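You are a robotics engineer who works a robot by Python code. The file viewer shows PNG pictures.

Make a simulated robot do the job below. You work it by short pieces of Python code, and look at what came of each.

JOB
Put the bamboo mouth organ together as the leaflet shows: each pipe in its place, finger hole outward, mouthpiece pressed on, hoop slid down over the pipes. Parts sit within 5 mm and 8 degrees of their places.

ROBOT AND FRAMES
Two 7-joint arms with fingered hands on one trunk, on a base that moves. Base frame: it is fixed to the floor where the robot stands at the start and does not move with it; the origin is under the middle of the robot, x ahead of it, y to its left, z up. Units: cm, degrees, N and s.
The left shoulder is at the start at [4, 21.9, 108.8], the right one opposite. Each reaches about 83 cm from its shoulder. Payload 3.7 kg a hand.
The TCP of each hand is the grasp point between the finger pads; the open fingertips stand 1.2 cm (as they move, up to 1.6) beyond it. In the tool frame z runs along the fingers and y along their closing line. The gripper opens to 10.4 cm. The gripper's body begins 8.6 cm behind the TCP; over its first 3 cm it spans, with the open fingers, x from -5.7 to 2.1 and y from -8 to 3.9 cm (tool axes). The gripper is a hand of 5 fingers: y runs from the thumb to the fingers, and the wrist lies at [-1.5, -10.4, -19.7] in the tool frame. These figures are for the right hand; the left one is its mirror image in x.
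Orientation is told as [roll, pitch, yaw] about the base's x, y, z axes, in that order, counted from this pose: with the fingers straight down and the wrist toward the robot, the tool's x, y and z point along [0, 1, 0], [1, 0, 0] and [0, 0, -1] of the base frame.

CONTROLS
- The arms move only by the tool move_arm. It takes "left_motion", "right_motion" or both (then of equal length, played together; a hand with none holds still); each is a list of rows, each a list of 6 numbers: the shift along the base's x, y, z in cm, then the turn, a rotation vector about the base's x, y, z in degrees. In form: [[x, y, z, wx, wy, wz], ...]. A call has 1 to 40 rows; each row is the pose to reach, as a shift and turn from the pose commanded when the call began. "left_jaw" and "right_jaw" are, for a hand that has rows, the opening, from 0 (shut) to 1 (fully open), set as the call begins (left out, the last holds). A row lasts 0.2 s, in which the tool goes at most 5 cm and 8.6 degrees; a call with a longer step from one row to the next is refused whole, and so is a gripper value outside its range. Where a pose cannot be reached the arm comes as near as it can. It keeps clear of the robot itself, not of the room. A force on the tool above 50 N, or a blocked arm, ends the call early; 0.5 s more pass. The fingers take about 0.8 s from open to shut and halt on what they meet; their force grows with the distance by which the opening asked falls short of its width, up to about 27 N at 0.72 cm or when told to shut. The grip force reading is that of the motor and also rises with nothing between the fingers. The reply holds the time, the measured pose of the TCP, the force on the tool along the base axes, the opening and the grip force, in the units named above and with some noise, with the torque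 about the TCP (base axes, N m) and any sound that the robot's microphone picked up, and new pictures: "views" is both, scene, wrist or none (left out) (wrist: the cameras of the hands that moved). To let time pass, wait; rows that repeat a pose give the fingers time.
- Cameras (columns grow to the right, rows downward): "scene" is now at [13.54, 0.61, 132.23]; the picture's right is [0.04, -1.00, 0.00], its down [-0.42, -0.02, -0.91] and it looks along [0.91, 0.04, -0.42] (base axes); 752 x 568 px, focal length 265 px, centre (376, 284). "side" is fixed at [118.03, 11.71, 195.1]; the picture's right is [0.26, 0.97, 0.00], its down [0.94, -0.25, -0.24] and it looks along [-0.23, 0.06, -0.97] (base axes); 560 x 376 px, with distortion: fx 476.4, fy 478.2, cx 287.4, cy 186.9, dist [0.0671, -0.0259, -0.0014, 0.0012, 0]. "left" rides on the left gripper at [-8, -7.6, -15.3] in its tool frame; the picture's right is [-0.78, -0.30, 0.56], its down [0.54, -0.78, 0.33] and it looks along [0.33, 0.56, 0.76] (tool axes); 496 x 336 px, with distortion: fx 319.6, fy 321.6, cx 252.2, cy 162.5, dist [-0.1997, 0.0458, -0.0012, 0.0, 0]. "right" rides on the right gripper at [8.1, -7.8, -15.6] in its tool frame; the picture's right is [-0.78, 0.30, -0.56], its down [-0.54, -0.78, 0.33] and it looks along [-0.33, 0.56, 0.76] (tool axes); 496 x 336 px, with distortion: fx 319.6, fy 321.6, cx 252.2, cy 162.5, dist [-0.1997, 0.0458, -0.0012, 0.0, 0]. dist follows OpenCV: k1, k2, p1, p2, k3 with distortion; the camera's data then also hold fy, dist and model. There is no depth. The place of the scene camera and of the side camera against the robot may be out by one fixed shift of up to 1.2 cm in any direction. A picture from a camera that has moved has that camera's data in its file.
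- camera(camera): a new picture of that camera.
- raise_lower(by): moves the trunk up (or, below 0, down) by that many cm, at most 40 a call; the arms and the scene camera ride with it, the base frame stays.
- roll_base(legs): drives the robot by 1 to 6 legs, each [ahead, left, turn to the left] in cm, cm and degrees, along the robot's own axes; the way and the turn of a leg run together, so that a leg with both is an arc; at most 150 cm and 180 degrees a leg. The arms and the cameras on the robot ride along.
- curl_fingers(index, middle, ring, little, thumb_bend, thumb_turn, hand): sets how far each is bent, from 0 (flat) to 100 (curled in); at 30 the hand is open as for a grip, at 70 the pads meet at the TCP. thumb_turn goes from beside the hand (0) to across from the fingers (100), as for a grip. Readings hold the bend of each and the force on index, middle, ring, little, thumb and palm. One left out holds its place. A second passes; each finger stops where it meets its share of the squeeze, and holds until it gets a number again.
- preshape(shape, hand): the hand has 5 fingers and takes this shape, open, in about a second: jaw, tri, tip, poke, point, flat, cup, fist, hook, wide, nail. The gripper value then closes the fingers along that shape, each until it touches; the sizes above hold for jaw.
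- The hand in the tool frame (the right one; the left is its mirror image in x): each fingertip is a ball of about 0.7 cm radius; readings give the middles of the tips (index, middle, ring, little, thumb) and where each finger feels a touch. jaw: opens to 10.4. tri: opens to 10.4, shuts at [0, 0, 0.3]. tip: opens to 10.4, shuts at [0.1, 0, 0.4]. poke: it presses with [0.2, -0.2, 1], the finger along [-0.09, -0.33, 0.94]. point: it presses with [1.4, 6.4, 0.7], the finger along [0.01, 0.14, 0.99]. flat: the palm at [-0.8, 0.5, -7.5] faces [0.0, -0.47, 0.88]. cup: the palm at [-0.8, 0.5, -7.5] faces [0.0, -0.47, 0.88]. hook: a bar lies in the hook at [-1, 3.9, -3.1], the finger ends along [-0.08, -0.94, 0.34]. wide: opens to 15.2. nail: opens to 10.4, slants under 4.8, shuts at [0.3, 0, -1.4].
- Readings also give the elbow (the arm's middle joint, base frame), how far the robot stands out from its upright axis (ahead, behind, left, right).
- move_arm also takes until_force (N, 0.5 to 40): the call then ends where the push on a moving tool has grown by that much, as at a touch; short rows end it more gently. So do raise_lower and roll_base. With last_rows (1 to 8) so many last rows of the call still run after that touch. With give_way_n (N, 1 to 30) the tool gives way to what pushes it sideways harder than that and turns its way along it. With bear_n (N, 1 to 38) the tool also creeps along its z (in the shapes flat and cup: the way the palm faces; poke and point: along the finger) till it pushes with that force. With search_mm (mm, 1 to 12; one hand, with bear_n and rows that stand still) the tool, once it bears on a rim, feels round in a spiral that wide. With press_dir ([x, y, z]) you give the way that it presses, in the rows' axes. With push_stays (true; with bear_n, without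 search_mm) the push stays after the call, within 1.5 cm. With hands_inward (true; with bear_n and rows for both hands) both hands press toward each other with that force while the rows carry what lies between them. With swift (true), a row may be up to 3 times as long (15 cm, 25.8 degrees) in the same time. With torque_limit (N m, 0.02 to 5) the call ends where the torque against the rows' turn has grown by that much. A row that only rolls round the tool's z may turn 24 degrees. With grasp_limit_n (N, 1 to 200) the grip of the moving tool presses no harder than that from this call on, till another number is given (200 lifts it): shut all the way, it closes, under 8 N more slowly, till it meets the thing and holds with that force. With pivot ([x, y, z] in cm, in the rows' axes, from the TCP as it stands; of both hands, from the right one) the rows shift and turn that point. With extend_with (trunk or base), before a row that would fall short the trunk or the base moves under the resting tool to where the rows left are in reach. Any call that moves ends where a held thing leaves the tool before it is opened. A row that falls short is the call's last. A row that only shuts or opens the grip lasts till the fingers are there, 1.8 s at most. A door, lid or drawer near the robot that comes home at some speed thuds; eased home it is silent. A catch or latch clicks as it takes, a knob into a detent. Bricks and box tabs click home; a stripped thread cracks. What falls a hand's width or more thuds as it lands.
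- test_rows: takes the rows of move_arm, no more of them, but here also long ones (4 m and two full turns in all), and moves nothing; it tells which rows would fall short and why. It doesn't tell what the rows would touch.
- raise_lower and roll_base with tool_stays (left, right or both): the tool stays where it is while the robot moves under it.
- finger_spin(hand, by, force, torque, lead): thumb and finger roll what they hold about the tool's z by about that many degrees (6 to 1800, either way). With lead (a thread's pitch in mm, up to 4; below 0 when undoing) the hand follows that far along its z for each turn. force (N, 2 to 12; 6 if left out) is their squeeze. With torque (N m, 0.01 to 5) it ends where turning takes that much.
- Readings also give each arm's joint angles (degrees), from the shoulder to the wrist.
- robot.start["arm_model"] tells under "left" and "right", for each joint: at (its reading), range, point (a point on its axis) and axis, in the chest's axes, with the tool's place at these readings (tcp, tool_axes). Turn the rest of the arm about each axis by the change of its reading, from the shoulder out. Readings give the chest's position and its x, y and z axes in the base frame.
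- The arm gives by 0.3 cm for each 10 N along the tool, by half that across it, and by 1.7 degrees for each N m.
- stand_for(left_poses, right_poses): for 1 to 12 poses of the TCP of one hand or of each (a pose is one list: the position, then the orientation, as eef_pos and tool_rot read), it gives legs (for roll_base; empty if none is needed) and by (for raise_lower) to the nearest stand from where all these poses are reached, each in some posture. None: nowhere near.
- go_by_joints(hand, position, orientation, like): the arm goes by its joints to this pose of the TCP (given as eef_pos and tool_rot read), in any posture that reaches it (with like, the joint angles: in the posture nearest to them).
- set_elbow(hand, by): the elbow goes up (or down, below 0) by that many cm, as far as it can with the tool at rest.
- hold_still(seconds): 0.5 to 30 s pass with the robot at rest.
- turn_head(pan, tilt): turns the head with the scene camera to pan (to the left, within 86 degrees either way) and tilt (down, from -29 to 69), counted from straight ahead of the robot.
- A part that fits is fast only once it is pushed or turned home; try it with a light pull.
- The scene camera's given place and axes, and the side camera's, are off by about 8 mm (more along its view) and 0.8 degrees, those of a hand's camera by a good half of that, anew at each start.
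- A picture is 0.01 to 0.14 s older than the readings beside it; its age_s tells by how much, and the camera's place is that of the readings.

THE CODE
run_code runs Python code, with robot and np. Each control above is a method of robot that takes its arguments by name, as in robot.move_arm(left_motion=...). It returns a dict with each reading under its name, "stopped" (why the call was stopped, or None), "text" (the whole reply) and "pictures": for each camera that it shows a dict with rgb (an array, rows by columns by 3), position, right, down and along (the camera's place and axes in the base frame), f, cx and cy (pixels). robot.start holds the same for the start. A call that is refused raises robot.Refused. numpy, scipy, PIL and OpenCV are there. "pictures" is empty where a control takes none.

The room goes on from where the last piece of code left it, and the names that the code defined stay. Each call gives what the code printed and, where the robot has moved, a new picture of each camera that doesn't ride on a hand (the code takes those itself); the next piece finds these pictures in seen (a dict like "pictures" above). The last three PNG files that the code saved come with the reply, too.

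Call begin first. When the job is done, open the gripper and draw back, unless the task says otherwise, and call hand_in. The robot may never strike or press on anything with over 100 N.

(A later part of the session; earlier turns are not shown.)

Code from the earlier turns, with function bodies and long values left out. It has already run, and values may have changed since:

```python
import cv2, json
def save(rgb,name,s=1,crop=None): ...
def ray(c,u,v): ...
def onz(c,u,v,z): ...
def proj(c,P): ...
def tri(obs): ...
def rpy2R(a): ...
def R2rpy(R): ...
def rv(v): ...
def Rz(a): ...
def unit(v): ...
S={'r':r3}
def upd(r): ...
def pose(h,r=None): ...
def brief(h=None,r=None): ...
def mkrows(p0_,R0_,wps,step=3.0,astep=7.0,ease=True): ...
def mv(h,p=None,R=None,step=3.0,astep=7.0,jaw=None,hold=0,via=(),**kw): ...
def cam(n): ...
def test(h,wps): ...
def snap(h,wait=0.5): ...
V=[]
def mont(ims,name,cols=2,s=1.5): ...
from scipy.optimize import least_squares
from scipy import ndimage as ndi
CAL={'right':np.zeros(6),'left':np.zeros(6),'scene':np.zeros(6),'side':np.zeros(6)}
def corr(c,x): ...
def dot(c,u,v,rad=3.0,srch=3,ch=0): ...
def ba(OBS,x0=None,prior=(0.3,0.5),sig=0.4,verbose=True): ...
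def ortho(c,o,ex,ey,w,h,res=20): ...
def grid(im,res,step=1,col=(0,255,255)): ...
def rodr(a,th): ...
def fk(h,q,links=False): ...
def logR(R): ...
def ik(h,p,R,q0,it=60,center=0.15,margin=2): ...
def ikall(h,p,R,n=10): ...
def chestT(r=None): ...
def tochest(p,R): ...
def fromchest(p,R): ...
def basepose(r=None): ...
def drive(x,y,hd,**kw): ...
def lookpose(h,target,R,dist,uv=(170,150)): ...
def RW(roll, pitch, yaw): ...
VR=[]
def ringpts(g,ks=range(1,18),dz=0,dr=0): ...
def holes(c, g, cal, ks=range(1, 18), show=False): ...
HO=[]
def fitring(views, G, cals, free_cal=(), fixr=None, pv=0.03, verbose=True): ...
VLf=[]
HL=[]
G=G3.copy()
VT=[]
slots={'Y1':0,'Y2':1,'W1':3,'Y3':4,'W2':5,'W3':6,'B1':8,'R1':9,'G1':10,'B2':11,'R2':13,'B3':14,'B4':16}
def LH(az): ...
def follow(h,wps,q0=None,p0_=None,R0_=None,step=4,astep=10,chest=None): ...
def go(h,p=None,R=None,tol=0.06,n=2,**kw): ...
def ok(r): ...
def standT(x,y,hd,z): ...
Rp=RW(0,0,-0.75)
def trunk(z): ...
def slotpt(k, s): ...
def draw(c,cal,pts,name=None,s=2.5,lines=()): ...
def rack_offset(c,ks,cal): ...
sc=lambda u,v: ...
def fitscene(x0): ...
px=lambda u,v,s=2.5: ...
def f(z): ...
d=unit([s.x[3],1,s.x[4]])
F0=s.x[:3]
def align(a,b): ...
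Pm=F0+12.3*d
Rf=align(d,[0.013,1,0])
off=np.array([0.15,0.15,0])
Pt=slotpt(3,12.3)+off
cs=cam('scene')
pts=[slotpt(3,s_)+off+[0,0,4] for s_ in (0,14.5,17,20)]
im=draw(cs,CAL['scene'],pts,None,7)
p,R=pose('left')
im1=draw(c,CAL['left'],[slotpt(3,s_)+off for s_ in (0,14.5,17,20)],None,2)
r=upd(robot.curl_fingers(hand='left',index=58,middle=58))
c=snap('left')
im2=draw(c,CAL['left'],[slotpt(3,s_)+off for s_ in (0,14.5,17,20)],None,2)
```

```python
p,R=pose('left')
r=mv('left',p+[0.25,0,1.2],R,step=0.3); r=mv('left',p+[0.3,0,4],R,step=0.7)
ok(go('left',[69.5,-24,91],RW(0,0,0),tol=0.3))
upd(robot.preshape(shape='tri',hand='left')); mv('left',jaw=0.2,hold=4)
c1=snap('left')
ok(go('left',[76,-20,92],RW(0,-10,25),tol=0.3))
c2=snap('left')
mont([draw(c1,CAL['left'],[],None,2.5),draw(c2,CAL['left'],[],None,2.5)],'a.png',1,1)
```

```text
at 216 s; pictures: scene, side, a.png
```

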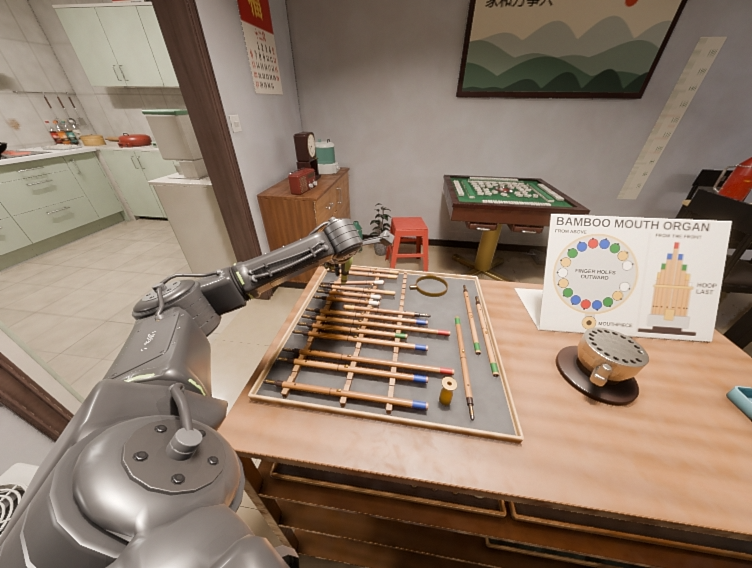

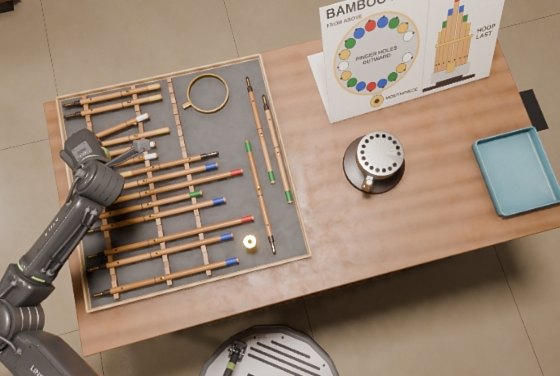

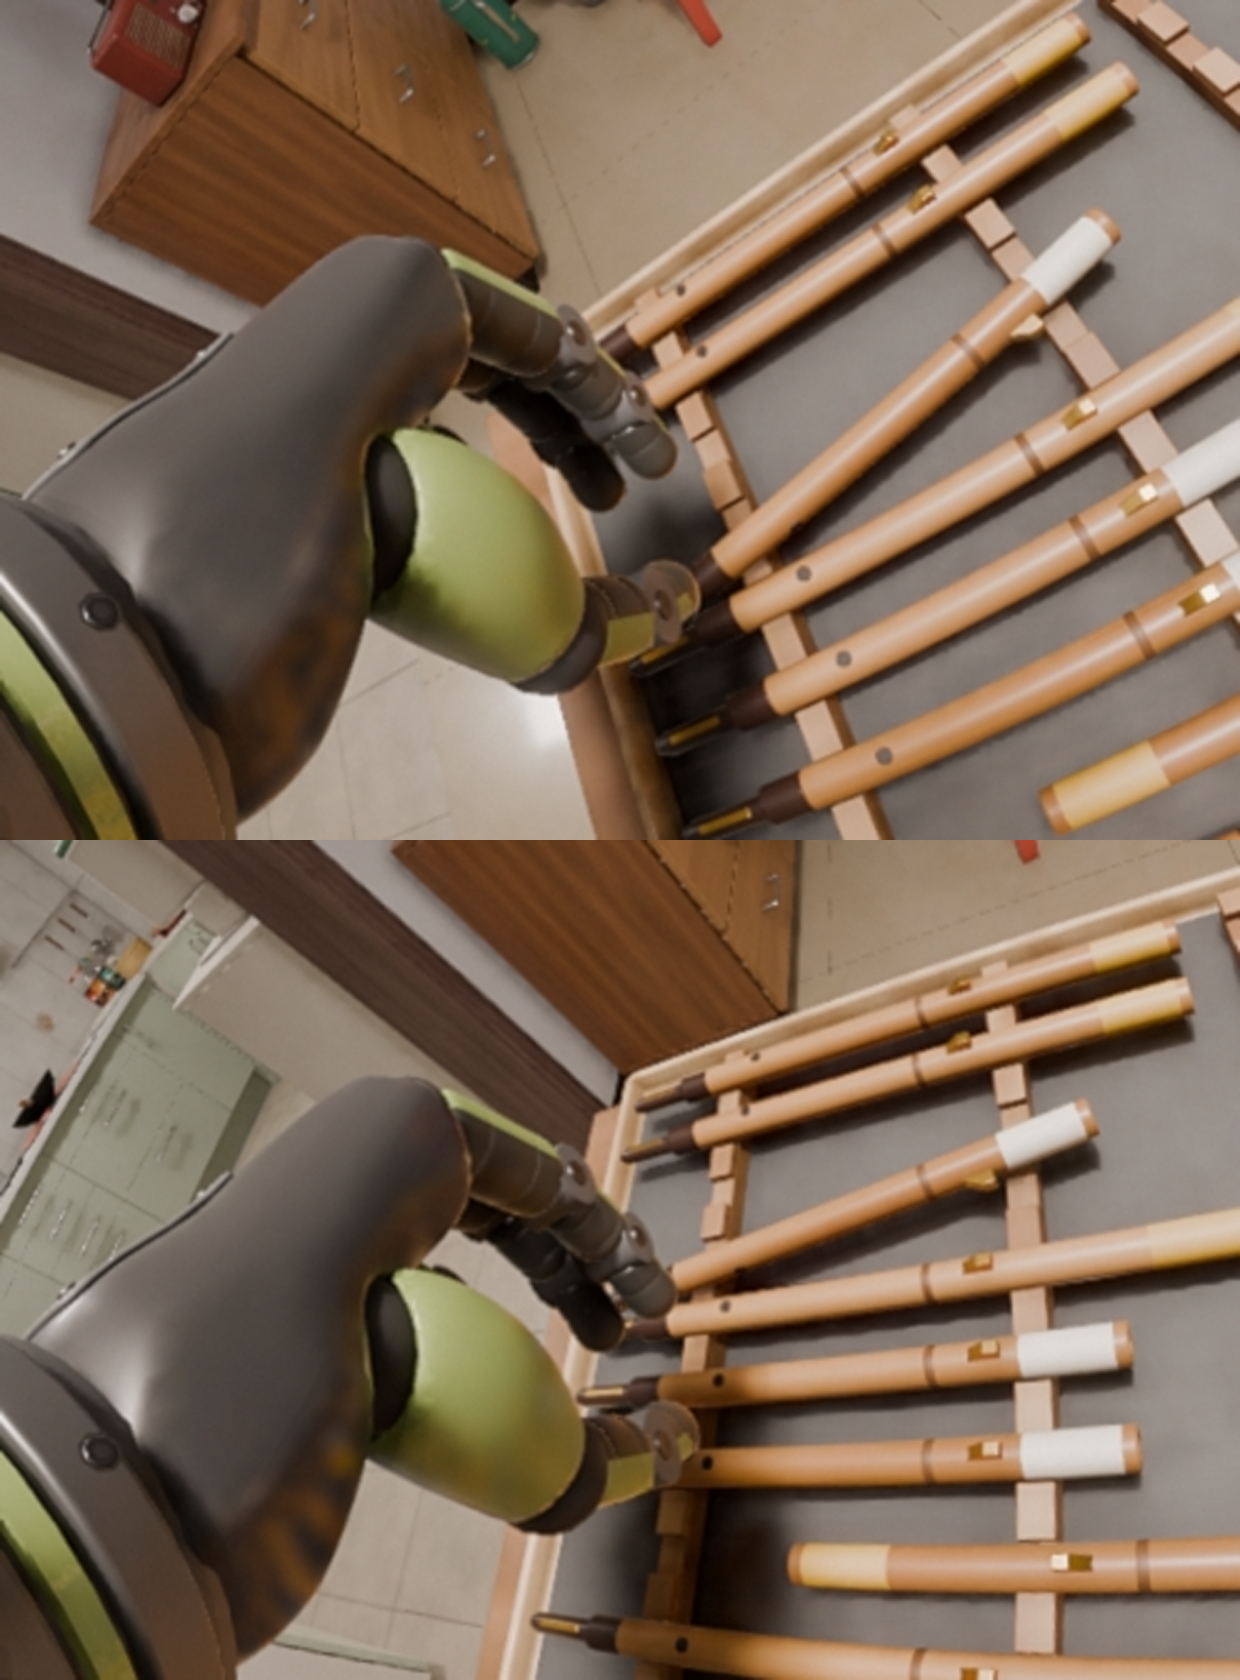

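```python
a1=corr(c1,CAL['left']);a2=corr(c2,CAL['left'])
def fitpipe(obs,z0):
    def f(z):
        d=unit(z[3:6]);return np.concatenate([proj(c_,z[:3]+s*d)[0]-uv for c_,s,uv in obs]+[[100*(np.linalg.norm(z[3:6])-1)]])
    s=least_squares(f,z0);return s.x[:3],unit(s.x[3:6]),s.fun[:-1]
F0,d,e=fitpipe([(a1,20,px(1107,220)),(a1,17,px(1037,286)),(a1,14.5,px(970,352)),(a1,4.2,px(728,561)),(a2,20,px(1090,1115-840)),(a2,17,px(1003,1152-840)),(a2,14.5,px(929,1181-840))],[70,-29,84.5,-0.3,1,0]);print(F0,d,e)
F1,d1,e=fitpipe([(a1,17,px(1172,487)),(a1,14.5,px(1088,538)),(a1,4.2,px(776,695)),(a2,20,px(1130,1344-840)),(a2,17,px(1021,1354-840)),(a2,14.5,px(932,1364-840)),(a2,4.2,px(661,1388-840))],[73,-29,84.5,0,1,0]);print(F1,d1,e,slotpt(5,0))
v0=corr(VT[0],CAL['left']);v1=corr(VT[1],CAL['left'])
qa=dot(VT[0],622/1.5,182/1.5,2.2,3);qb=dot(VT[1],(1275-744)/1.5,481/1.5,2.2,3)
print(tri([(v0,qa[0],qa[1]),(v1,qb[0],qb[1])]))
```

```text
[ 69.2  -28.96  82.88] [-0.12  0.98  0.14] [ 1.3  -0.58 -1.67  2.23 -0.55 -0.58 -0.34  0.17  1.14 -1.36 -0.42 -0.06  0.93  0.71]
[ 73.23 -29.12  83.74] [0.04 0.99 0.09] [ 1.05 -0.01 -0.28 -0.82 -3.35 -0.17  0.49 -0.97 -0.93  0.81  0.69  0.78  1.95  1.69] [ 73.3  -29.41  84.  ]
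(array([99.72, 11.97, 83.64]), [np.float64(0.07290778567087221), np.float64(0.07290778567087777)])
at 216 s; pictures: none, as the robot has not moved
```

```python
for n,u1,u2 in [('top',(1107,220),(1090,1115)),('band',(1037,286),(1003,1152)),('node',(970,352),(929,1181)),('W2 band',(1172,487),(1021,1354)),('W2 node',(1088,538),(932,1364)),('W2 bot',(776,695),(661,1388)),('W2 hole',(843,659),(718,1380)),('W2 tip',(656,746),(578,1396)),('Y2 top',(1125,78),(1185,995)),('Y2 hole',(700,351),(745,1110))]:
    print(n,tri([(a1,*px(*u1)),(a2,*px(u2[0],u2[1]-840))]))
im=ortho(a2,[71.5,-31,84.0],[0,1,0],[1,0,0],24,10.5,60); im1=ortho(a1,[63,-31,84.0],[0,1,0],[1,0,0],24,15,60)
mont([grid(im,60),grid(im1,60)],'a.png',1,1)
```

```text
top (array([66.77, -9.39, 85.53]), [np.float64(0.04274816189522188), np.float64(0.04274816189521739)])
band (array([ 67.29, -12.14,  85.49]), [np.float64(0.07137203100688679), np.float64(0.0713720310068904)])
node (array([ 67.65, -14.69,  85.21]), [np.float64(0.038089487766010253), np.float64(0.03808948776599962)])
W2 band (array([ 73.87, -12.21,  85.07]), [np.float64(0.03737846685443183), np.float64(0.03737846685443565)])
W2 node (array([ 73.93, -14.7 ,  85.29]), [np.float64(0.040875014159038804), np.float64(0.04087501415903384)])
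W2 bot (array([ 73.8 , -24.17,  85.43]), [np.float64(0.009443210270685228), np.float64(0.00944321027067113)])
W2 hole (array([ 73.67, -21.97,  85.28]), [np.float64(0.03563300919406849), np.float64(0.035633009194049194)])
W2 tip (array([ 73.42, -29.  ,  84.46]), [np.float64(0.04214274244033095), np.float64(0.04214274244033784)])
Y2 top (array([62.76, -5.74, 85.1 ]), [np.float64(0.02622379376244061), np.float64(0.02622379376244662)])
Y2 hole (array([ 62.09, -22.19,  85.12]), [np.float64(0.016428863910904618), np.float64(0.016428863910908142)])
at 216 s; pictures: a.png
```

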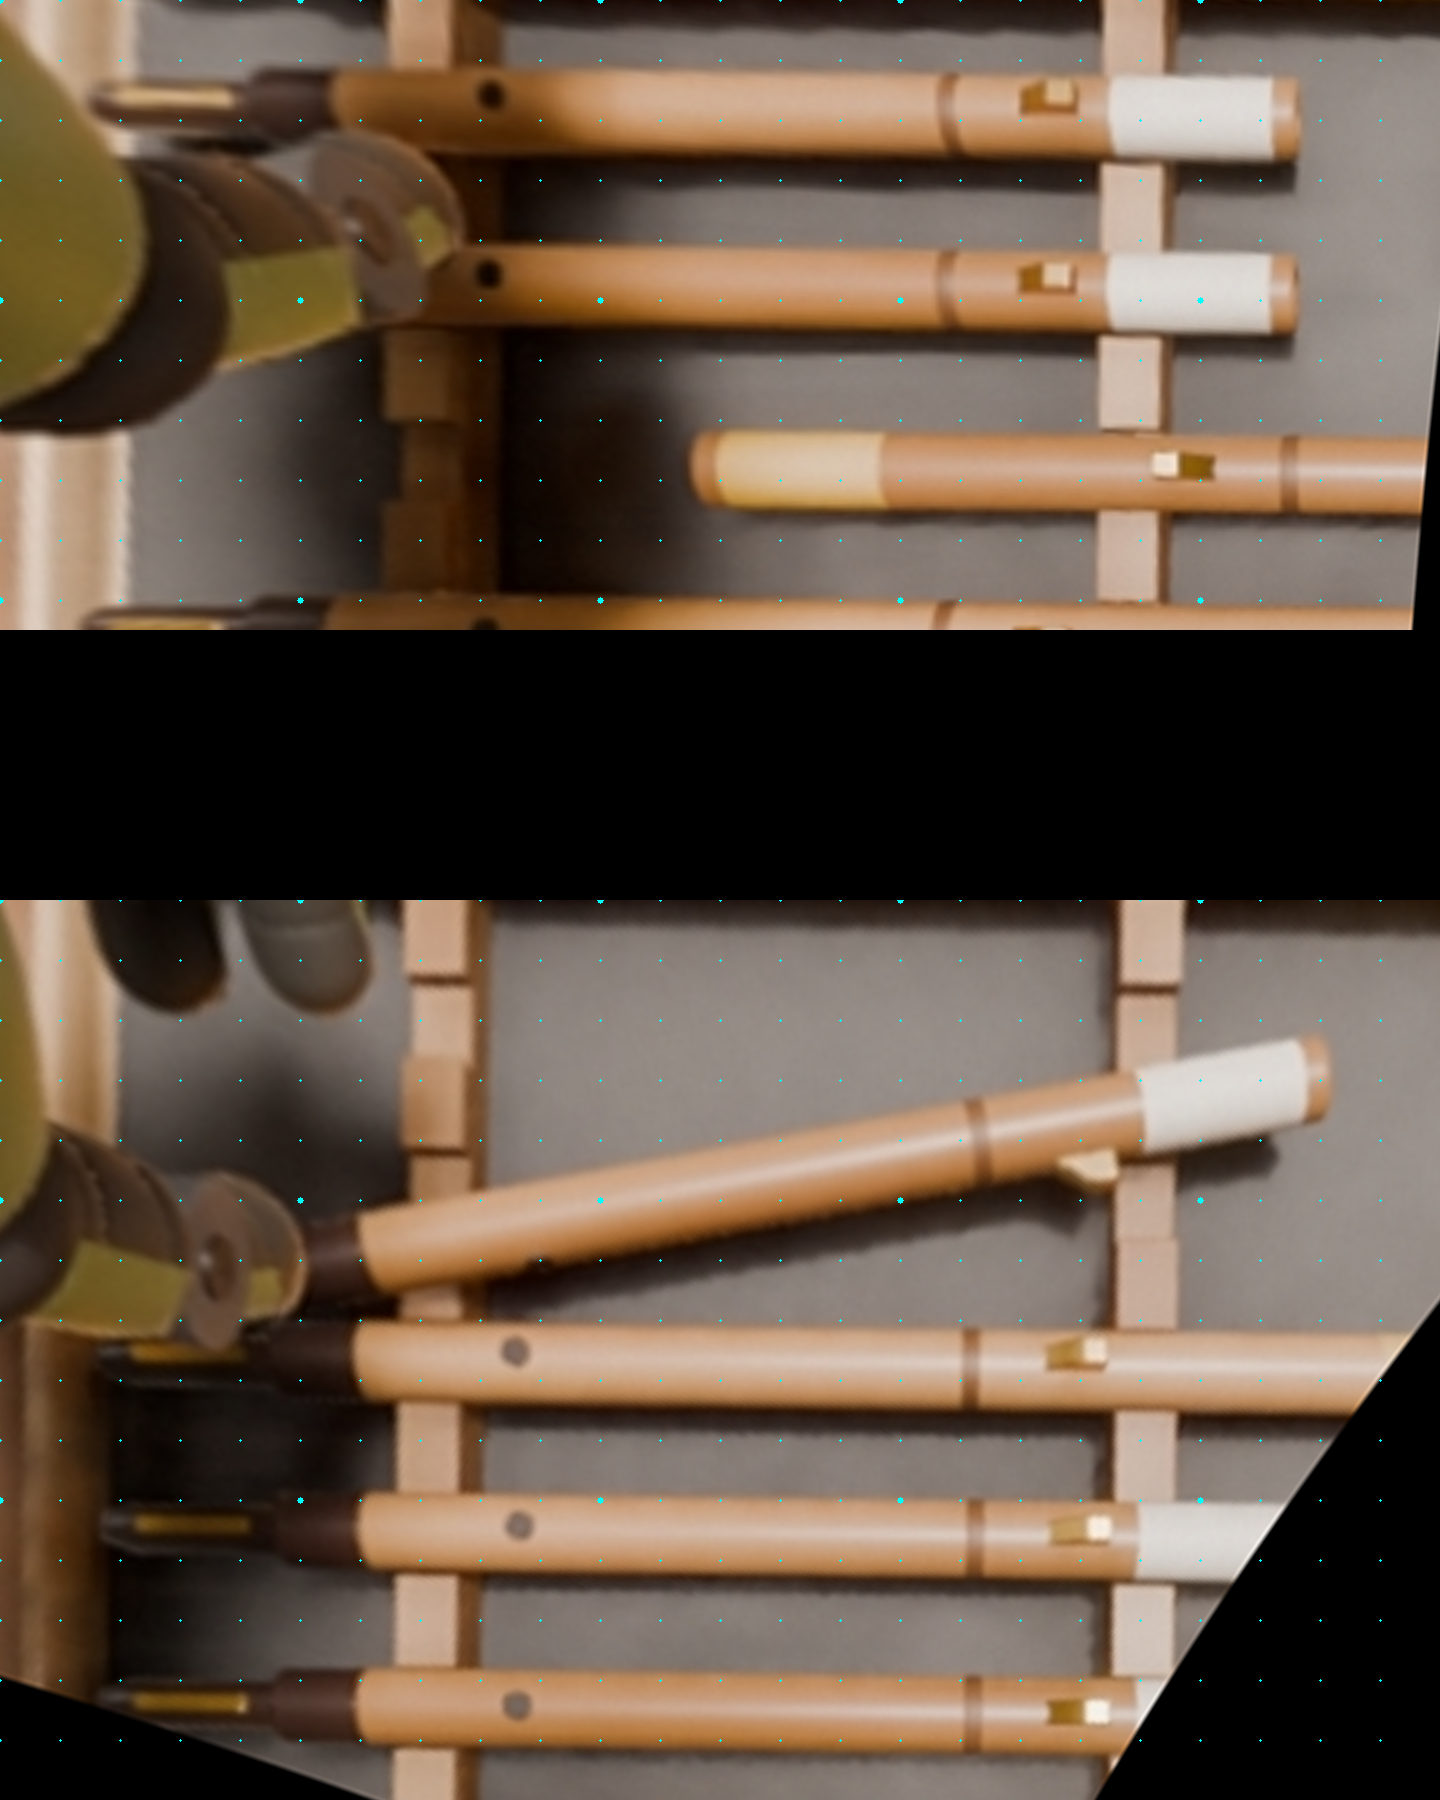

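```python
def tipsW(h):
    p,R=pose(h);return np.array([p+R@np.array(t) for t in S['r'][h+'_fingertips']])
def probe(h,z1,f=2.0,step=0.1):
    p,R=pose(h)
    r=mv(h,[p[0],p[1],z1],R,step=step,until_force=f)
    r=upd(robot.hold_still(seconds=0.6))
    print('tips z',tipsW(h)[[0,1,4]],'F',r[h+'_mean force'],r[h+'_finger forces'])
    return r
ok(go('left',[74.5,4,88],Rp,jaw=0.16,via=[([75,-5,92],Rp)]))
ok(go('left',[74.5,4,84.2],Rp))
probe('left',82.6)
p,R=pose('left')
for i in range(2):
    mv('left',pose('left')[0]+[0,0,-0.1],R,hold=1); r=upd(robot.hold_still(seconds=0.6)); print(tipsW('left')[[0,1,4],2],r['left_mean force'],r['left_finger forces'])
mv('left',p+[0,0,3],R)
```

```text
STOPPED stopped in row 6 (left hand): the force on the tool changed by as much as was asked; the commanded pose now lies on the row's line, as far along as the tool got
tips z [[72.95  5.08 83.44]
 [72.92  3.24 83.4 ]
 [76.15  4.1  83.56]] F [0.08, -0.24, 0.71] [0.2, 0.1, 0.0, 0.1, 0.2, 0.0]
[83.44 83.4  83.56] [-0.99, 0.12, 1.91] [1.6, 0.0, 0.1, 0.1, 0.6, 0.0]
[83.44 83.4  83.56] [-0.96, 0.45, 2.44] [2.3, 0.1, 0.0, 0.0, 0.1, 0.1]
at 228 s; pictures: scene, side
```

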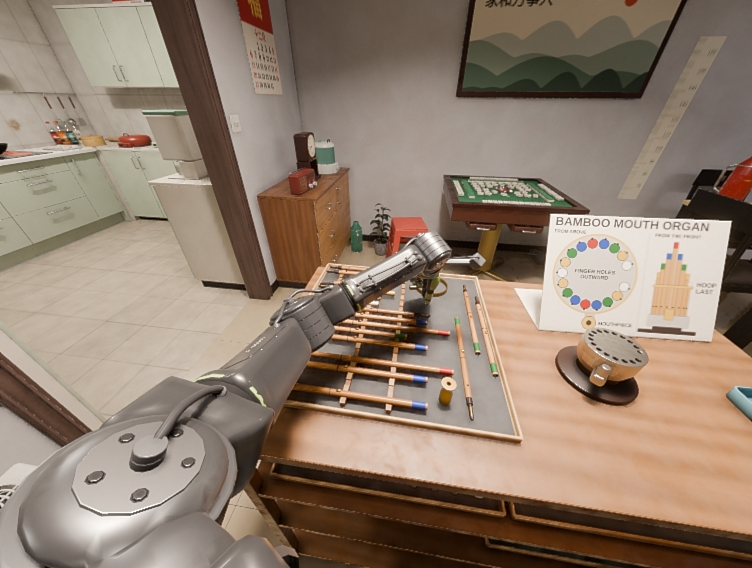

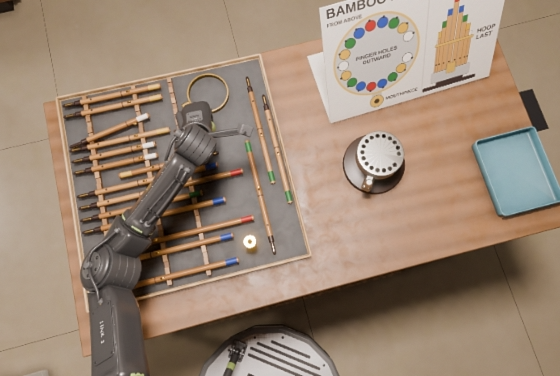

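```python
pk=slotpt(1,12)
ok(go('left',pk+[1.55,0,3.5],Rp,via=[([74,0,89],Rp),([65,-17,89],Rp)]))
ok(go('left',pk+[1.55,0,2.7],Rp))
c=snap('left')
probe('left',85.2,step=0.08)
p,R=pose('left')
for i in range(2):
    mv('left',pose('left')[0]+[0,0,-0.1],R,hold=1); r=upd(robot.hold_still(seconds=0.6)); print(tipsW('left')[[0,1,4],2],r['left_mean force'],r['left_finger forces'])
c3=snap('left')
mv('left',p+[0,0,3],R)
tp=tipsW('left')
draw(c3,CAL['left'],[slotpt(k,s_) for k in (0,1,4) for s_ in (14.5,24)],'a.png')
```

```text
STOPPED stopped in row 12 (left hand): the force on the tool changed by as much as was asked; the commanded pose now lies on the row's line, as far along as the tool got
tips z [[ 61.91 -16.26  85.63]
 [ 61.86 -18.12  85.79]
 [ 65.01 -17.23  85.76]] F [-0.24, 0.08, 1.21] [1.1, 0.1, 0.0, 0.1, 0.0, 0.0]
[85.64 85.7  85.74] [0.28, 0.61, 2.73] [0.2, 2.1, 0.0, 0.0, 0.0, 0.1]
[85.69 85.68 85.74] [-0.09, -0.12, 3.53] [0.6, 3.3, 0.0, 0.0, 0.1, 0.0]
at 242 s; pictures: scene, side, a.png
```

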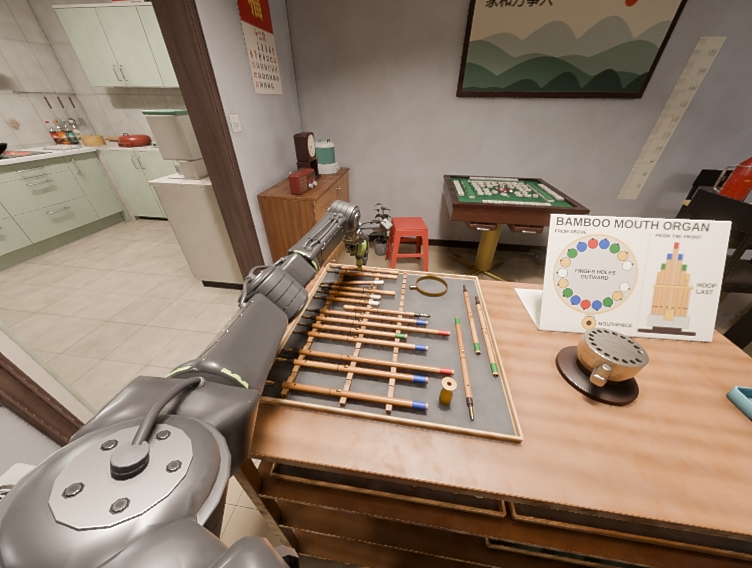

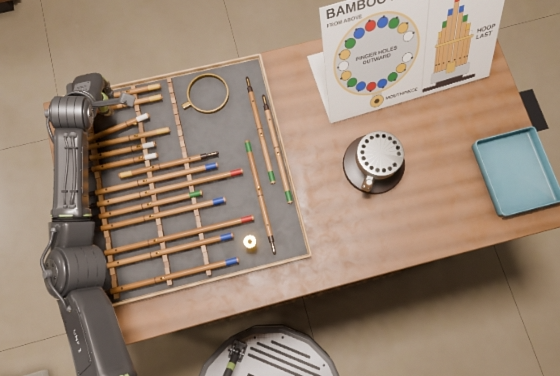

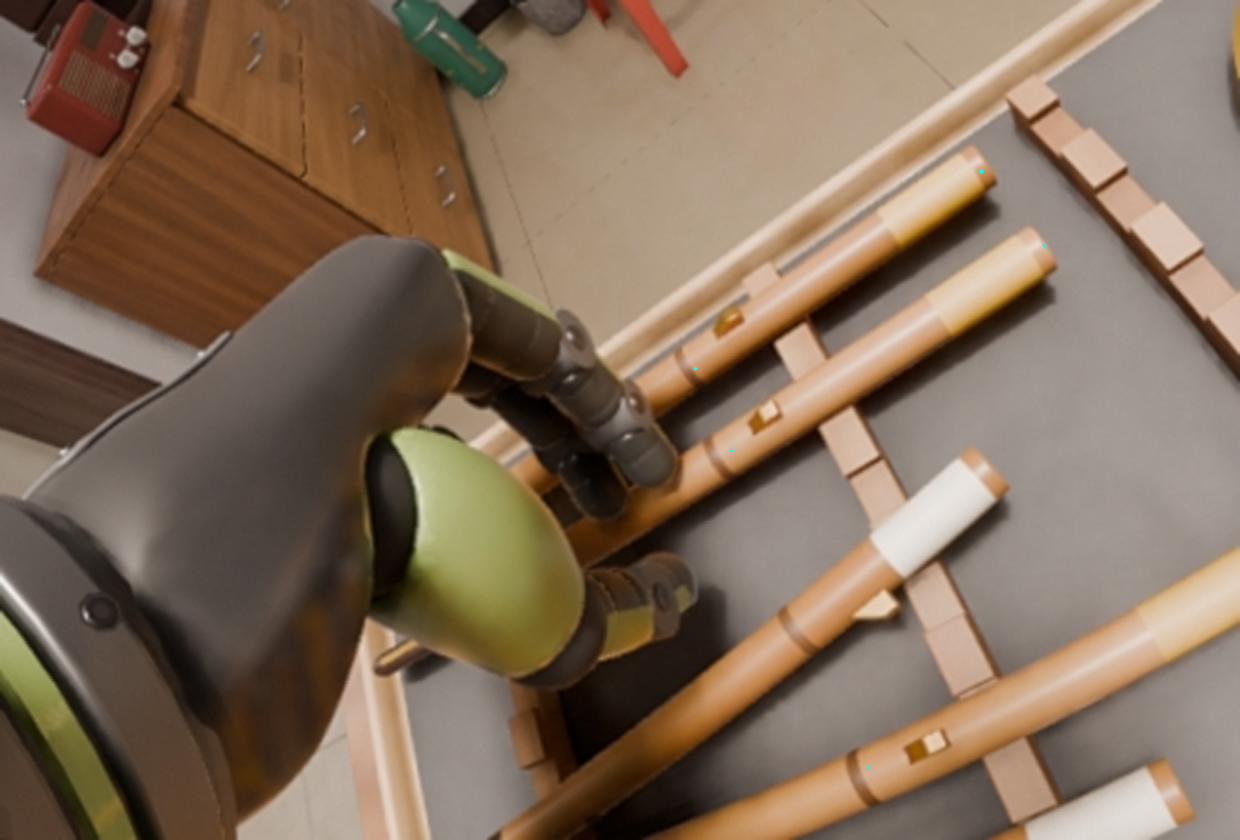

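```python
rackviews=[('left',c_) for c_ in VT[2:]+[c1,c2,c3]]+[('right',c_) for c_ in V]
RO=[]
for h,c_ in rackviews:
    cc=corr(c_,CAL[h]);H={}
    for n,k in slots.items():
        if n=='W1':continue
        uv=proj(cc,slotpt(k,6.9)+[0,0,.65])[0]
        if not(10<uv[0]<486 and 10<uv[1]<326):continue
        q=dot(c_,uv[0],uv[1],2.2,4)
        if q and q[2]>14 and q[3]>0.45:
            u,v=int(q[0]),int(q[1]);pa=c_['rgb'][v-6:v+7,u-6:u+7].reshape(-1,3).mean(0)
            if pa[0]>pa[2]*1.35 and pa[0]>pa[1]*1.15: H[k]=np.array(q[:2])
    print(h,list(H)); 
    if len(H)>=3: RO.append((h,c_,H))
ringv=[('left',c_,H) for c_,H in zip(VLf,HL)]+[('right',c_,H) for c_,H in zip(VR,HO)]
ks=sorted({k for v in RO for k in v[2]})
def joint(pv=0.08,av=0.15,zc=84.98):
    nv=len(ringv)+len(RO)
    def f(z):
        g=z[:5];cl={'left':z[5:11],'right':z[11:17]};rk=z[17:21];dk=z[21:21+2*len(ks)].reshape(-1,2);dv=z[21+2*len(ks):].reshape(-1,6);e=[]
        for i,(h,c_,H) in enumerate(ringv):
            e.append(((proj(corr(corr(c_,cl[h]),dv[i]),ringpts(g,list(H)))-np.array(list(H.values())))/0.2).ravel())
        for i,(h,c_,H) in enumerate(RO):
            Pk=np.array([[rk[0]+2.9*k+dk[ks.index(k),0],rk[1]+rk[3]*k+dk[ks.index(k),1],rk[2]] for k in H])
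            e.append(((proj(corr(corr(c_,cl[h]),dv[len(ringv)+i]),Pk)-np.array(list(H.values())))/0.25).ravel())
        e+=[(dk/0.06).ravel(),(dv/np.array([pv]*3+[av]*3)).ravel(),cl['left']/[.4,.4,1,.5,.5,.5],cl['right']/[.4,.4,1,.5,.5,.5]]
        if zc: e.append([(rk[2]-zc)/0.03])
        return np.concatenate(e)
    z0=np.concatenate([G,CAL['left'],CAL['right'],[58.85,-22.33,84.7,-0.037],np.zeros(2*len(ks)+6*nv)])
    s=least_squares(f,z0,loss='soft_l1');z=s.x;sd=np.sqrt(np.diag(np.linalg.inv(s.jac.T@s.jac)))
    print('cost',s.cost,'G',z[:5],sd[:5]);print('L',z[5:11],sd[5:11]);print('R',z[11:17],sd[11:17]);print('rack',np.round(z[17:21],3),sd[17:21])
    return z
z1=joint(zc=None);z2=joint();print(z2[21+2*len(ks):].reshape(-1,6));print(ks,z2[21:21+2*len(ks)].reshape(-1,2).T)
```

```text
left [10, 11, 13, 14, 16]
left [5, 6, 8, 9, 10, 11, 13, 14]
left [0, 4, 5, 6, 8, 9, 10]
left [0, 4, 5, 9, 10, 11, 13, 14]
left [0, 1, 4, 5]
left [0, 1, 4, 5, 6, 8]
left []
right [4, 5, 6, 8, 9, 11, 13, 14, 16]
right [1, 4, 6, 8, 9, 10, 11]
right [0, 1, 4, 5, 6, 8, 9, 10, 11]
right [4, 5, 6, 8, 9, 10, 13, 16]
cost 106.26677266156783 G [91.52 40.66 91.51  4.07 52.63] [0.05 0.04 0.12 0.01 0.15]
L [-0.06  0.44 -1.24 -0.16 -0.01  0.1 ] [0.09 0.07 0.11 0.11 0.11 0.12]
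R [ 0.23 -0.    0.02 -0.15 -0.19 -0.  ] [0.08 0.07 0.11 0.11 0.11 0.13]
rack [ 58.87 -22.21  84.72  -0.05] [0.06 0.09 0.13 0.01]
cost 108.03281033536364 G [91.5  40.65 91.67  4.08 52.6 ] [0.05 0.04 0.09 0.01 0.15]
L [-0.18  0.37 -1.42 -0.14 -0.01  0.13] [0.07 0.06 0.07 0.11 0.11 0.12]
R [ 0.33 -0.07 -0.16 -0.17 -0.17  0.02] [0.07 0.06 0.07 0.11 0.11 0.13]
rack [ 58.87 -22.18  84.97  -0.05] [0.06 0.09 0.03 0.01]
[[ 0.08 -0.03 -0.01  0.04  0.07 -0.08]
 [ 0.03 -0.01 -0.03  0.03 -0.   -0.02]
 [ 0.04 -0.13  0.09 -0.02  0.06  0.01]
 [-0.02  0.08  0.02 -0.03 -0.05  0.05]
 [-0.02  0.21 -0.05  0.02 -0.08 -0.02]
 [ 0.   -0.03 -0.09  0.09  0.11  0.  ]
 [ 0.03  0.07 -0.02 -0.09  0.01  0.  ]
 [ 0.03 -0.01  0.06 -0.14  0.18 -0.03]
 [-0.05 -0.02 -0.09  0.09 -0.1  -0.01]
 [-0.11  0.04  0.13 -0.03 -0.03 -0.  ]
 [ 0.03 -0.02 -0.01  0.08 -0.05  0.01]
 [-0.    0.   -0.01  0.02 -0.01 -0.04]
 [ 0.01  0.01 -0.06 -0.02  0.02 -0.03]
 [-0.   -0.06 -0.02  0.    0.02  0.04]
 [-0.03 -0.02  0.18  0.01  0.04  0.08]
 [-0.07  0.01  0.1  -0.06 -0.12 -0.02]
 [-0.01  0.04 -0.07 -0.01  0.03  0.04]
 [ 0.09 -0.    0.08 -0.06  0.04 -0.1 ]
 [ 0.   -0.    0.01  0.14 -0.01  0.04]
 [ 0.01  0.05 -0.13 -0.09 -0.02  0.04]
 [-0.03 -0.09  0.04  0.01 -0.09  0.04]]
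[0, 1, 4, 5, 6, 8, 9, 10, 11, 13, 14, 16] [[-0.03 -0.04  0.13  0.01  0.02 -0.01 -0.01 -0.01  0.    0.01  0.01 -0.03]
 [ 0.03 -0.2  -0.06  0.04  0.04  0.02  0.03  0.01 -0.01 -0.03  0.   -0.02]]
at 242 s; pictures: none, as the robot has not moved
```

```python
G=z2[:5].copy();CAL['left']=z2[5:11].copy();CAL['right']=z2[11:17].copy()
ZP=84.32
def slotpt(k,s): return np.array([58.87+2.9*k,-22.18-0.05*k,ZP])+(s-6.9)*np.array([0.015,1,0])
def rack_offset(c,ks,cal):
    cc=corr(c,cal);out=[]
    for k in ks:
        P_=slotpt(k,6.9)+[0,0,.65];uv=proj(cc,P_)[0]
        if not(10<uv[0]<486 and 10<uv[1]<328):continue
        q=dot(c,uv[0],uv[1],2.5,4)
        if q and q[2]>10 and q[3]>0.4: out.append((k,onz(cc,q[0],q[1],ZP+.65)-P_,q[2]))
    return out
RP=0.65
def strip(cc,F,d,s0,s1,half=1.8,res=30):
    v=F-cc['position'];v=v-(v@d)*d;D=np.linalg.norm(v);v/=D;n=np.cross(d,v)
    im=ortho(cc,F+s0*d-half*n,d,n,s1-s0,2*half,res)
    return im,n,v,D
def edges(cc,F,d,spans,half=1.8,res=30,maxoff=0.9,r=RP,show=False,maxslope=None):
    s0=min(a for a,b in spans);s1=max(b for a,b in spans)
    im,n,v,D=strip(cc,F,d,s0,s1,half,res)
    ss=s0+np.arange(im.shape[1])/res
    valid=np.zeros(len(ss),bool)
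    for a,b in spans: valid|=(ss>=a)&(ss<=b)
    valid&=im.sum(2).min(0)>0
    if valid.sum()<res*1.5: return None
    lab=cv2.cvtColor(im,cv2.COLOR_RGB2LAB).astype(np.float32)*np.array([0.7,2.0,2.0],np.float32)
    lab=ndi.gaussian_filter(lab,(0.8,3,0))
    g=np.linalg.norm(np.gradient(lab,axis=0),axis=2); g=np.sqrt(g+0.05)
    idx=np.where(valid)[0][::3];sa,sb=ss[idx[0]],ss[idx[-1]];t=(ss[idx]-sa)/(sb-sa)
    def samp(c0,c1,gg=g): 
        y=(half+c0[...,None]*(1-t)+c1[...,None]*t)*res
        return ndi.map_coordinates(gg,[y,np.broadcast_to(idx,y.shape)],order=1,mode='nearest').mean(-1)
    o=np.arange(-maxoff,maxoff+1e-6,0.04);A,B=np.meshgrid(o,o,indexing='ij')
    best=None
    for rr in (r*0.94,r,r*1.06):
        e1=samp(A-rr,B-rr);e2=samp(A+rr,B+rr);sc_=np.sqrt(e1*e2)
        i,j=np.unravel_index(np.argmax(sc_),sc_.shape)
        if best is None or sc_[i,j]>best[0]:best=(sc_[i,j],o[i],o[j],rr)
    _,a,b,rr=best;E=[]
    f=np.arange(-0.09,0.0901,0.006);A,B=np.meshgrid(f,f,indexing='ij')
    for sg in (-1,1):
        sc_=ndi.gaussian_filter(samp(A+a+sg*rr,B+b+sg*rr),1.5);i,j=np.unravel_index(np.argmax(sc_),sc_.shape)
        E.append((a+sg*rr+f[i],b+sg*rr+f[j]))
    E=np.array(E);ca,cb=E.mean(0);w=(E[1]-E[0])/2
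    out=dict(cam=cc['position'],Pa=F+sa*d+ca*n,Pb=F+sb*d+cb*n,sa=sa,sb=sb,w=w,D=D,score=best[0],off=(ca,cb))
    out['N']=unit(np.cross(out['Pa']-out['cam'],out['Pb']-out['cam']))
    if show:
        im=im.copy()
        for e in E:
            for k_ in range(0,len(idx),4): cv2.circle(im,(int(idx[k_]),int(round((half+e[0]*(1-t[k_])+e[1]*t[k_])*res))),0,(0,255,255),-1)
        out['im']=im
    return out
def axisfit(Es,F,d,prior=0.5,extra=None,sw=0.03,L=20):
    e1=unit(np.cross(d,[0.3,0.5,0.8]));e2=np.cross(d,e1)
    def ax(z):
        A=F+z[0]*e1+z[1]*e2;B=F+L*d+z[2]*e1+z[3]*e2;return A,unit(B-A)
    def f(z):
        A,dd=ax(z);e=list(z/prior)
        for E in Es:
            for s_ in (E['sa'],E['sb']): e.append(((A+s_*dd-E['cam'])@E['N'])/(E['D']*0.0015))
            v=A-E['cam'];D=np.linalg.norm(v-(v@dd)*dd); e.append((E['w'].mean()*D/E['D']-RP)/sw)
        if extra: e+=list(extra(A,dd))
        return np.array(e)
    s=least_squares(f,np.zeros(4));A,dd=ax(s.x);return A,dd,s.fun[4:]
Fw=np.array([69.9,-28.8,84.7]);dw=unit(np.array([66.0,-9.5,84.7])-Fw)
ims=[]
for F_,d_,nm in [(Fw,dw,'W1'),(slotpt(4,0),unit([0.015,1,0]),'Y3')]:
    Es=[]
    for c_ in (c1,c2,c3):
        E=edges(corr(c_,CAL['left']),F_,d_,[(7.5,15),(17.5,19.5)],show=True,maxoff=0.7)
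        if E: Es.append(E);ims.append(E['im']);print(np.array(E['off']),E['w'],E['D'])
    A,dd,e=axisfit(Es,F_,d_);print(nm,A+13*dd,dd,e)
mont(ims,'a.png',2,1.5)
```

```text
[ 0.01 -0.18] [0.64 0.64] 25.069642266982825
[0.21 0.02] [0.55 0.58] 27.451077060164625
[ 0.22 -0.03] [0.65 0.64] 18.702929479480826
W1 [ 67.28 -16.07  84.73] [-0.18  0.98  0.  ] [-4.11 -3.24 -0.4   1.58  1.56 -2.84  2.14  1.3  -0.21]
[-0.15 -0.19] [0.63 0.63] 24.275738762111242
[-0.02 -0.07] [0.64 0.64] 25.230932060081653
[-0.04 -0.06] [0.63 0.63] 18.158477449332736
Y3 [ 70.63 -16.28  84.25] [ 0.01  1.   -0.02] [-1.86 -2.43 -0.7   1.25  1.47 -0.36  1.32 -0.01 -0.53]
at 242 s; pictures: a.png
```

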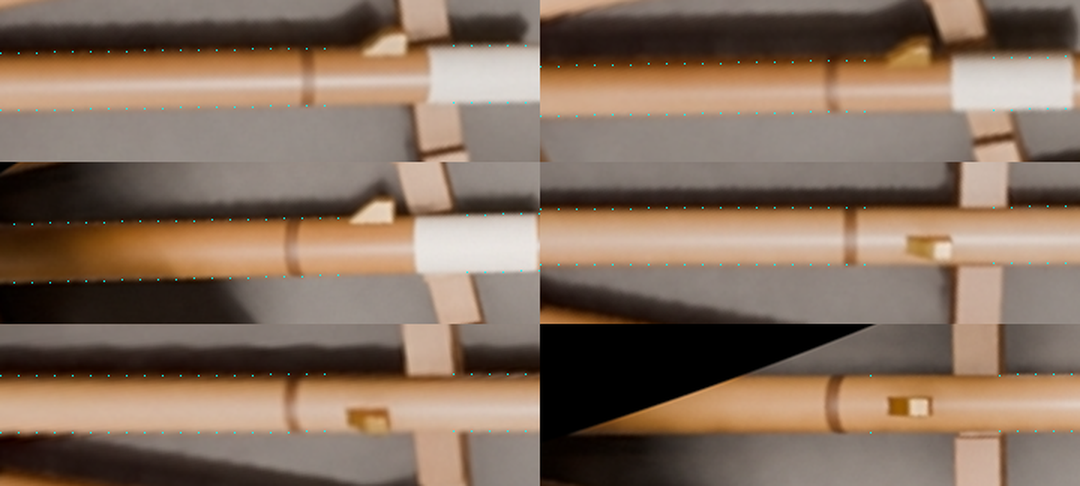

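```python
def Rpick(d,h='left'):
    d=unit(d); x=-d if h=='left' else d
    z=np.array([0,0,-1.]);z=unit(z-(z@x)*x);return np.stack([x,np.cross(z,x),z],1)
d=unit([-0.18,0.98,0]);R=Rpick(d);pk=np.array([67.28,-16.07,84.73])-0.7*d
pt=pk+[0,0,0.42]+R[:,1]*0.08
ok(go('left',pt+[0,0,3],R,jaw=0.17));ok(go('left',pt+[0,0,1.5],R))
r=mv('left',pt,R,step=0.3,until_force=3,hold=1); 
if not r['stopped']: go('left',pt,R)
brief('left');print(tipsW('left')[[0,1,4]])
r=upd(robot.move_arm(left_motion=[[0,0,0,0,0,0]]*6,left_jaw=0.085,grasp_limit_n=7)); brief('left');print(r['left_fingertips'],r['left_grasp_force'])
c=snap('left'); draw(c,CAL['left'],[pk+s_*d for s_ in (0,2.2,7.7)],'a.png');print(S['r']['text'][:800])
```

```text
left p [67.59, -16.79, 85.02] rot [-0.4, 0.0, -169.5] F [1.3, -0.3, -0.6] T [0.0, 0.03, 0.02] open 1.79 ff [0.0, 0.0, 0.0, 0.1, 0.1, 0.1] q [52.3, 54.5, -31.4, 59.8, 35.7, -70.9, 39.6] elb [104.51, -28.26, 100.87]
t 248.0 stopped None base [148.9, -2.37, 144.2] chest [148.74, -2.05, 111.07]
[[ 65.9  -16.31  84.69]
 [ 66.22 -18.03  84.57]
 [ 69.15 -16.51  84.73]]
left p [67.58, -16.79, 85.02] rot [-0.4, 0.0, -169.5] F [0.0, -0.7, -0.2] T [-0.01, -0.03, 0.01] open 1.57 ff [1.9, 2.1, 0.0, 0.1, 3.9, 0.1] q [52.4, 54.5, -31.4, 59.8, 35.7, -70.9, 39.6] elb [104.51, -28.26, 100.87]
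t 250.2 stopped None base [148.9, -2.37, 144.2] chest [148.73, -2.05, 111.07]
[[-0.85, 1.3, 0.31], [0.89, 1.18, 0.27], [2.5, -0.62, -6.53], [3.77, -0.57, -6.94], [-0.01, -1.11, 0.18]] 7.0
t: 250.7
left_eef_pos: [67.58, -16.79, 85.02]
left_tool_rot: [-0.4, 0.0, -169.5]
left_contact_force: [-0.1, -0.2, -0.3]
left_mean force: [-0.34, -0.31, 0.46]
left_torque: [0.01, -0.03, 0.0]
left_opening: 1.57
left_grasp_force: 6.9
left_shape: tri
left_bend: [67.0, 67.0, 100.0, 100.0, 65.0, 100.0]
left_finger forces: [1.8, 1.9, 0.1, 0.1, 3.9, 0.0]
left_fingertips: [[-0.85, 1.3, 0.31], [0.89, 1.18, 0.27], [2.45, -0.49, -6.5], [3.67, -0.51, -7.11], [-0.01, -1.11, 0.18]]
left_touch: [[-0.8, 0.79, 0.44], [0.88, 0.74, 0.42], -, -, [0.04, -0.52, 0.27]]
left_joint angles: [52.4, 54.5, -31.4, 59.8, 35.7, -70.9, 39.6]
left_elbow: [104.51, -28.26, 100.87]
right_eef_pos: [145.54, 49.58, 108.92]
right_tool_rot: [0.2, -0.1, 153.9]
right_contact_force: [-0.2, -0.1, 0.2]
right_mean force: [0.14, -0.29, 0.
at 251 s; pictures: scene, side, a.png
```

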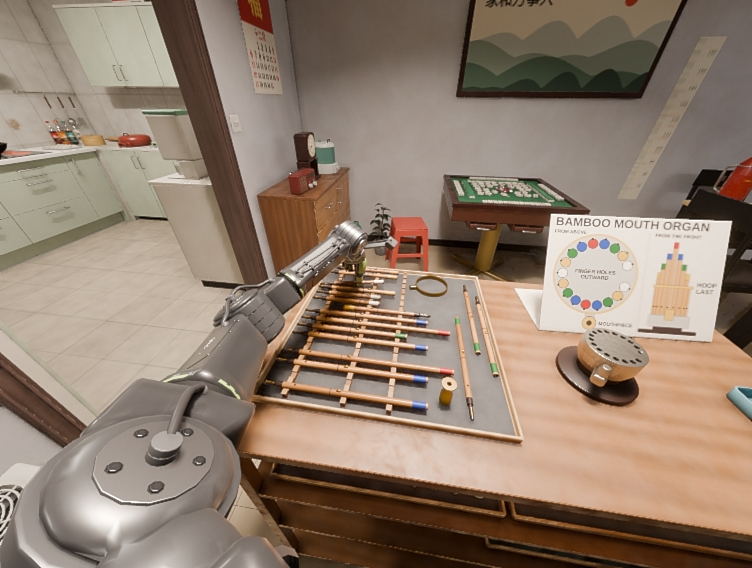

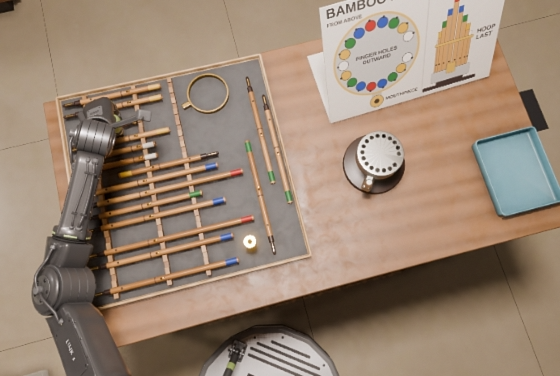

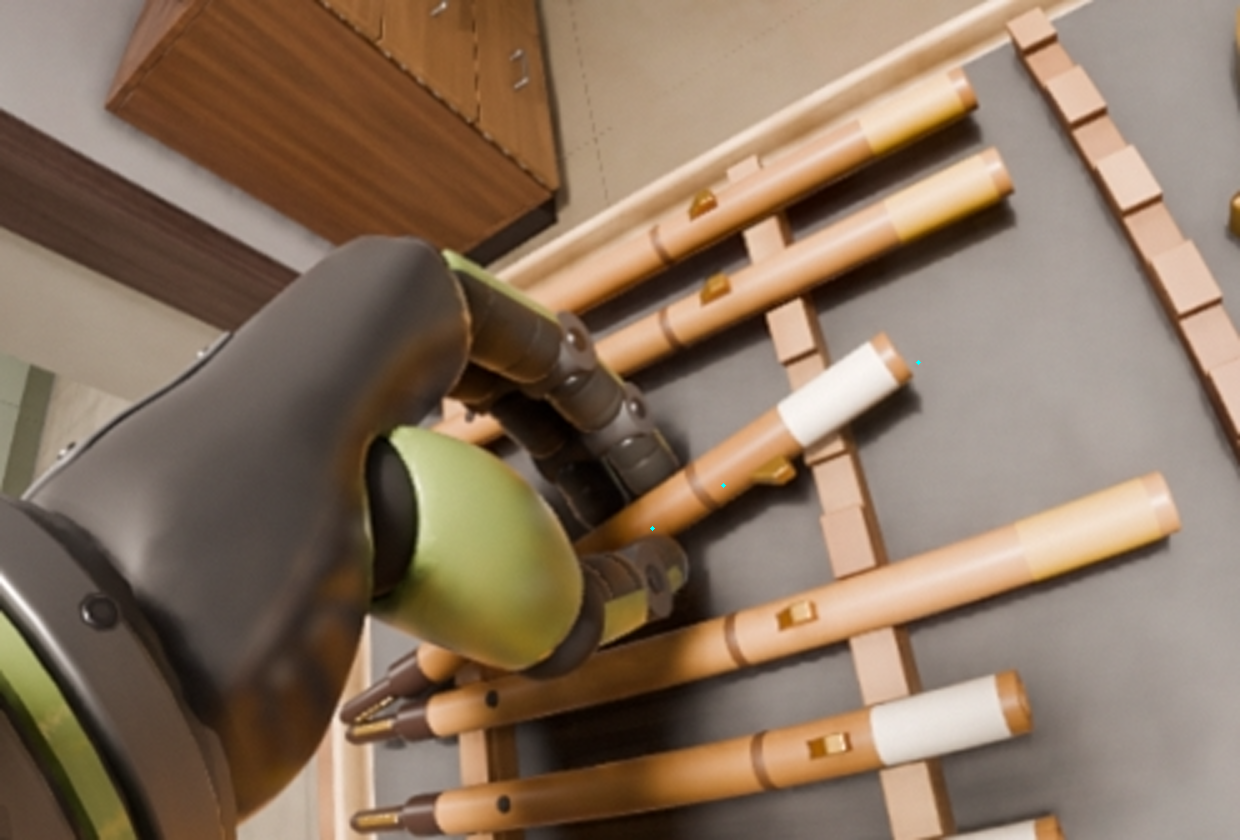

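```python
def touch(h):
    r=S['r'];print(h,'ff',r[h+'_finger forces'],'touch',r.get(h+'_touch'),'open',r[h+'_opening'],'g',r[h+'_grasp_force'])
p,R=pose('left')
r=mv('left',p+[0,0,1.5],R,step=0.4); touch('left')
r=mv('left',p+[2,2,12],R,step=1.5); touch('left')
c=snap('left'); draw(c,CAL['left'],[],'a.png'); touch('left'); print(S['r']['left_mean force'])
```

```text
left ff [1.9, 2.0, 0.0, 0.0, 3.8, 0.0] touch [[-0.83, 0.63, 0.42], [0.95, 0.62, 0.41], None, None, [-0.09, -0.48, 0.32]] open 1.57 g 7.1
STOPPED stopped in row 3 (left hand): the held thing left the tool; the commanded pose is now the measured one
left ff [0.0, 0.0, 0.0, 0.0, 0.1, 0.1] touch None open 0.94 g 7.2
left ff [0.0, 0.0, 0.1, 0.0, 0.0, 0.0] touch None open 0.74 g 0.0
[-0.12, -0.11, 0.05]
at 253 s; pictures: scene, side, a.png
```

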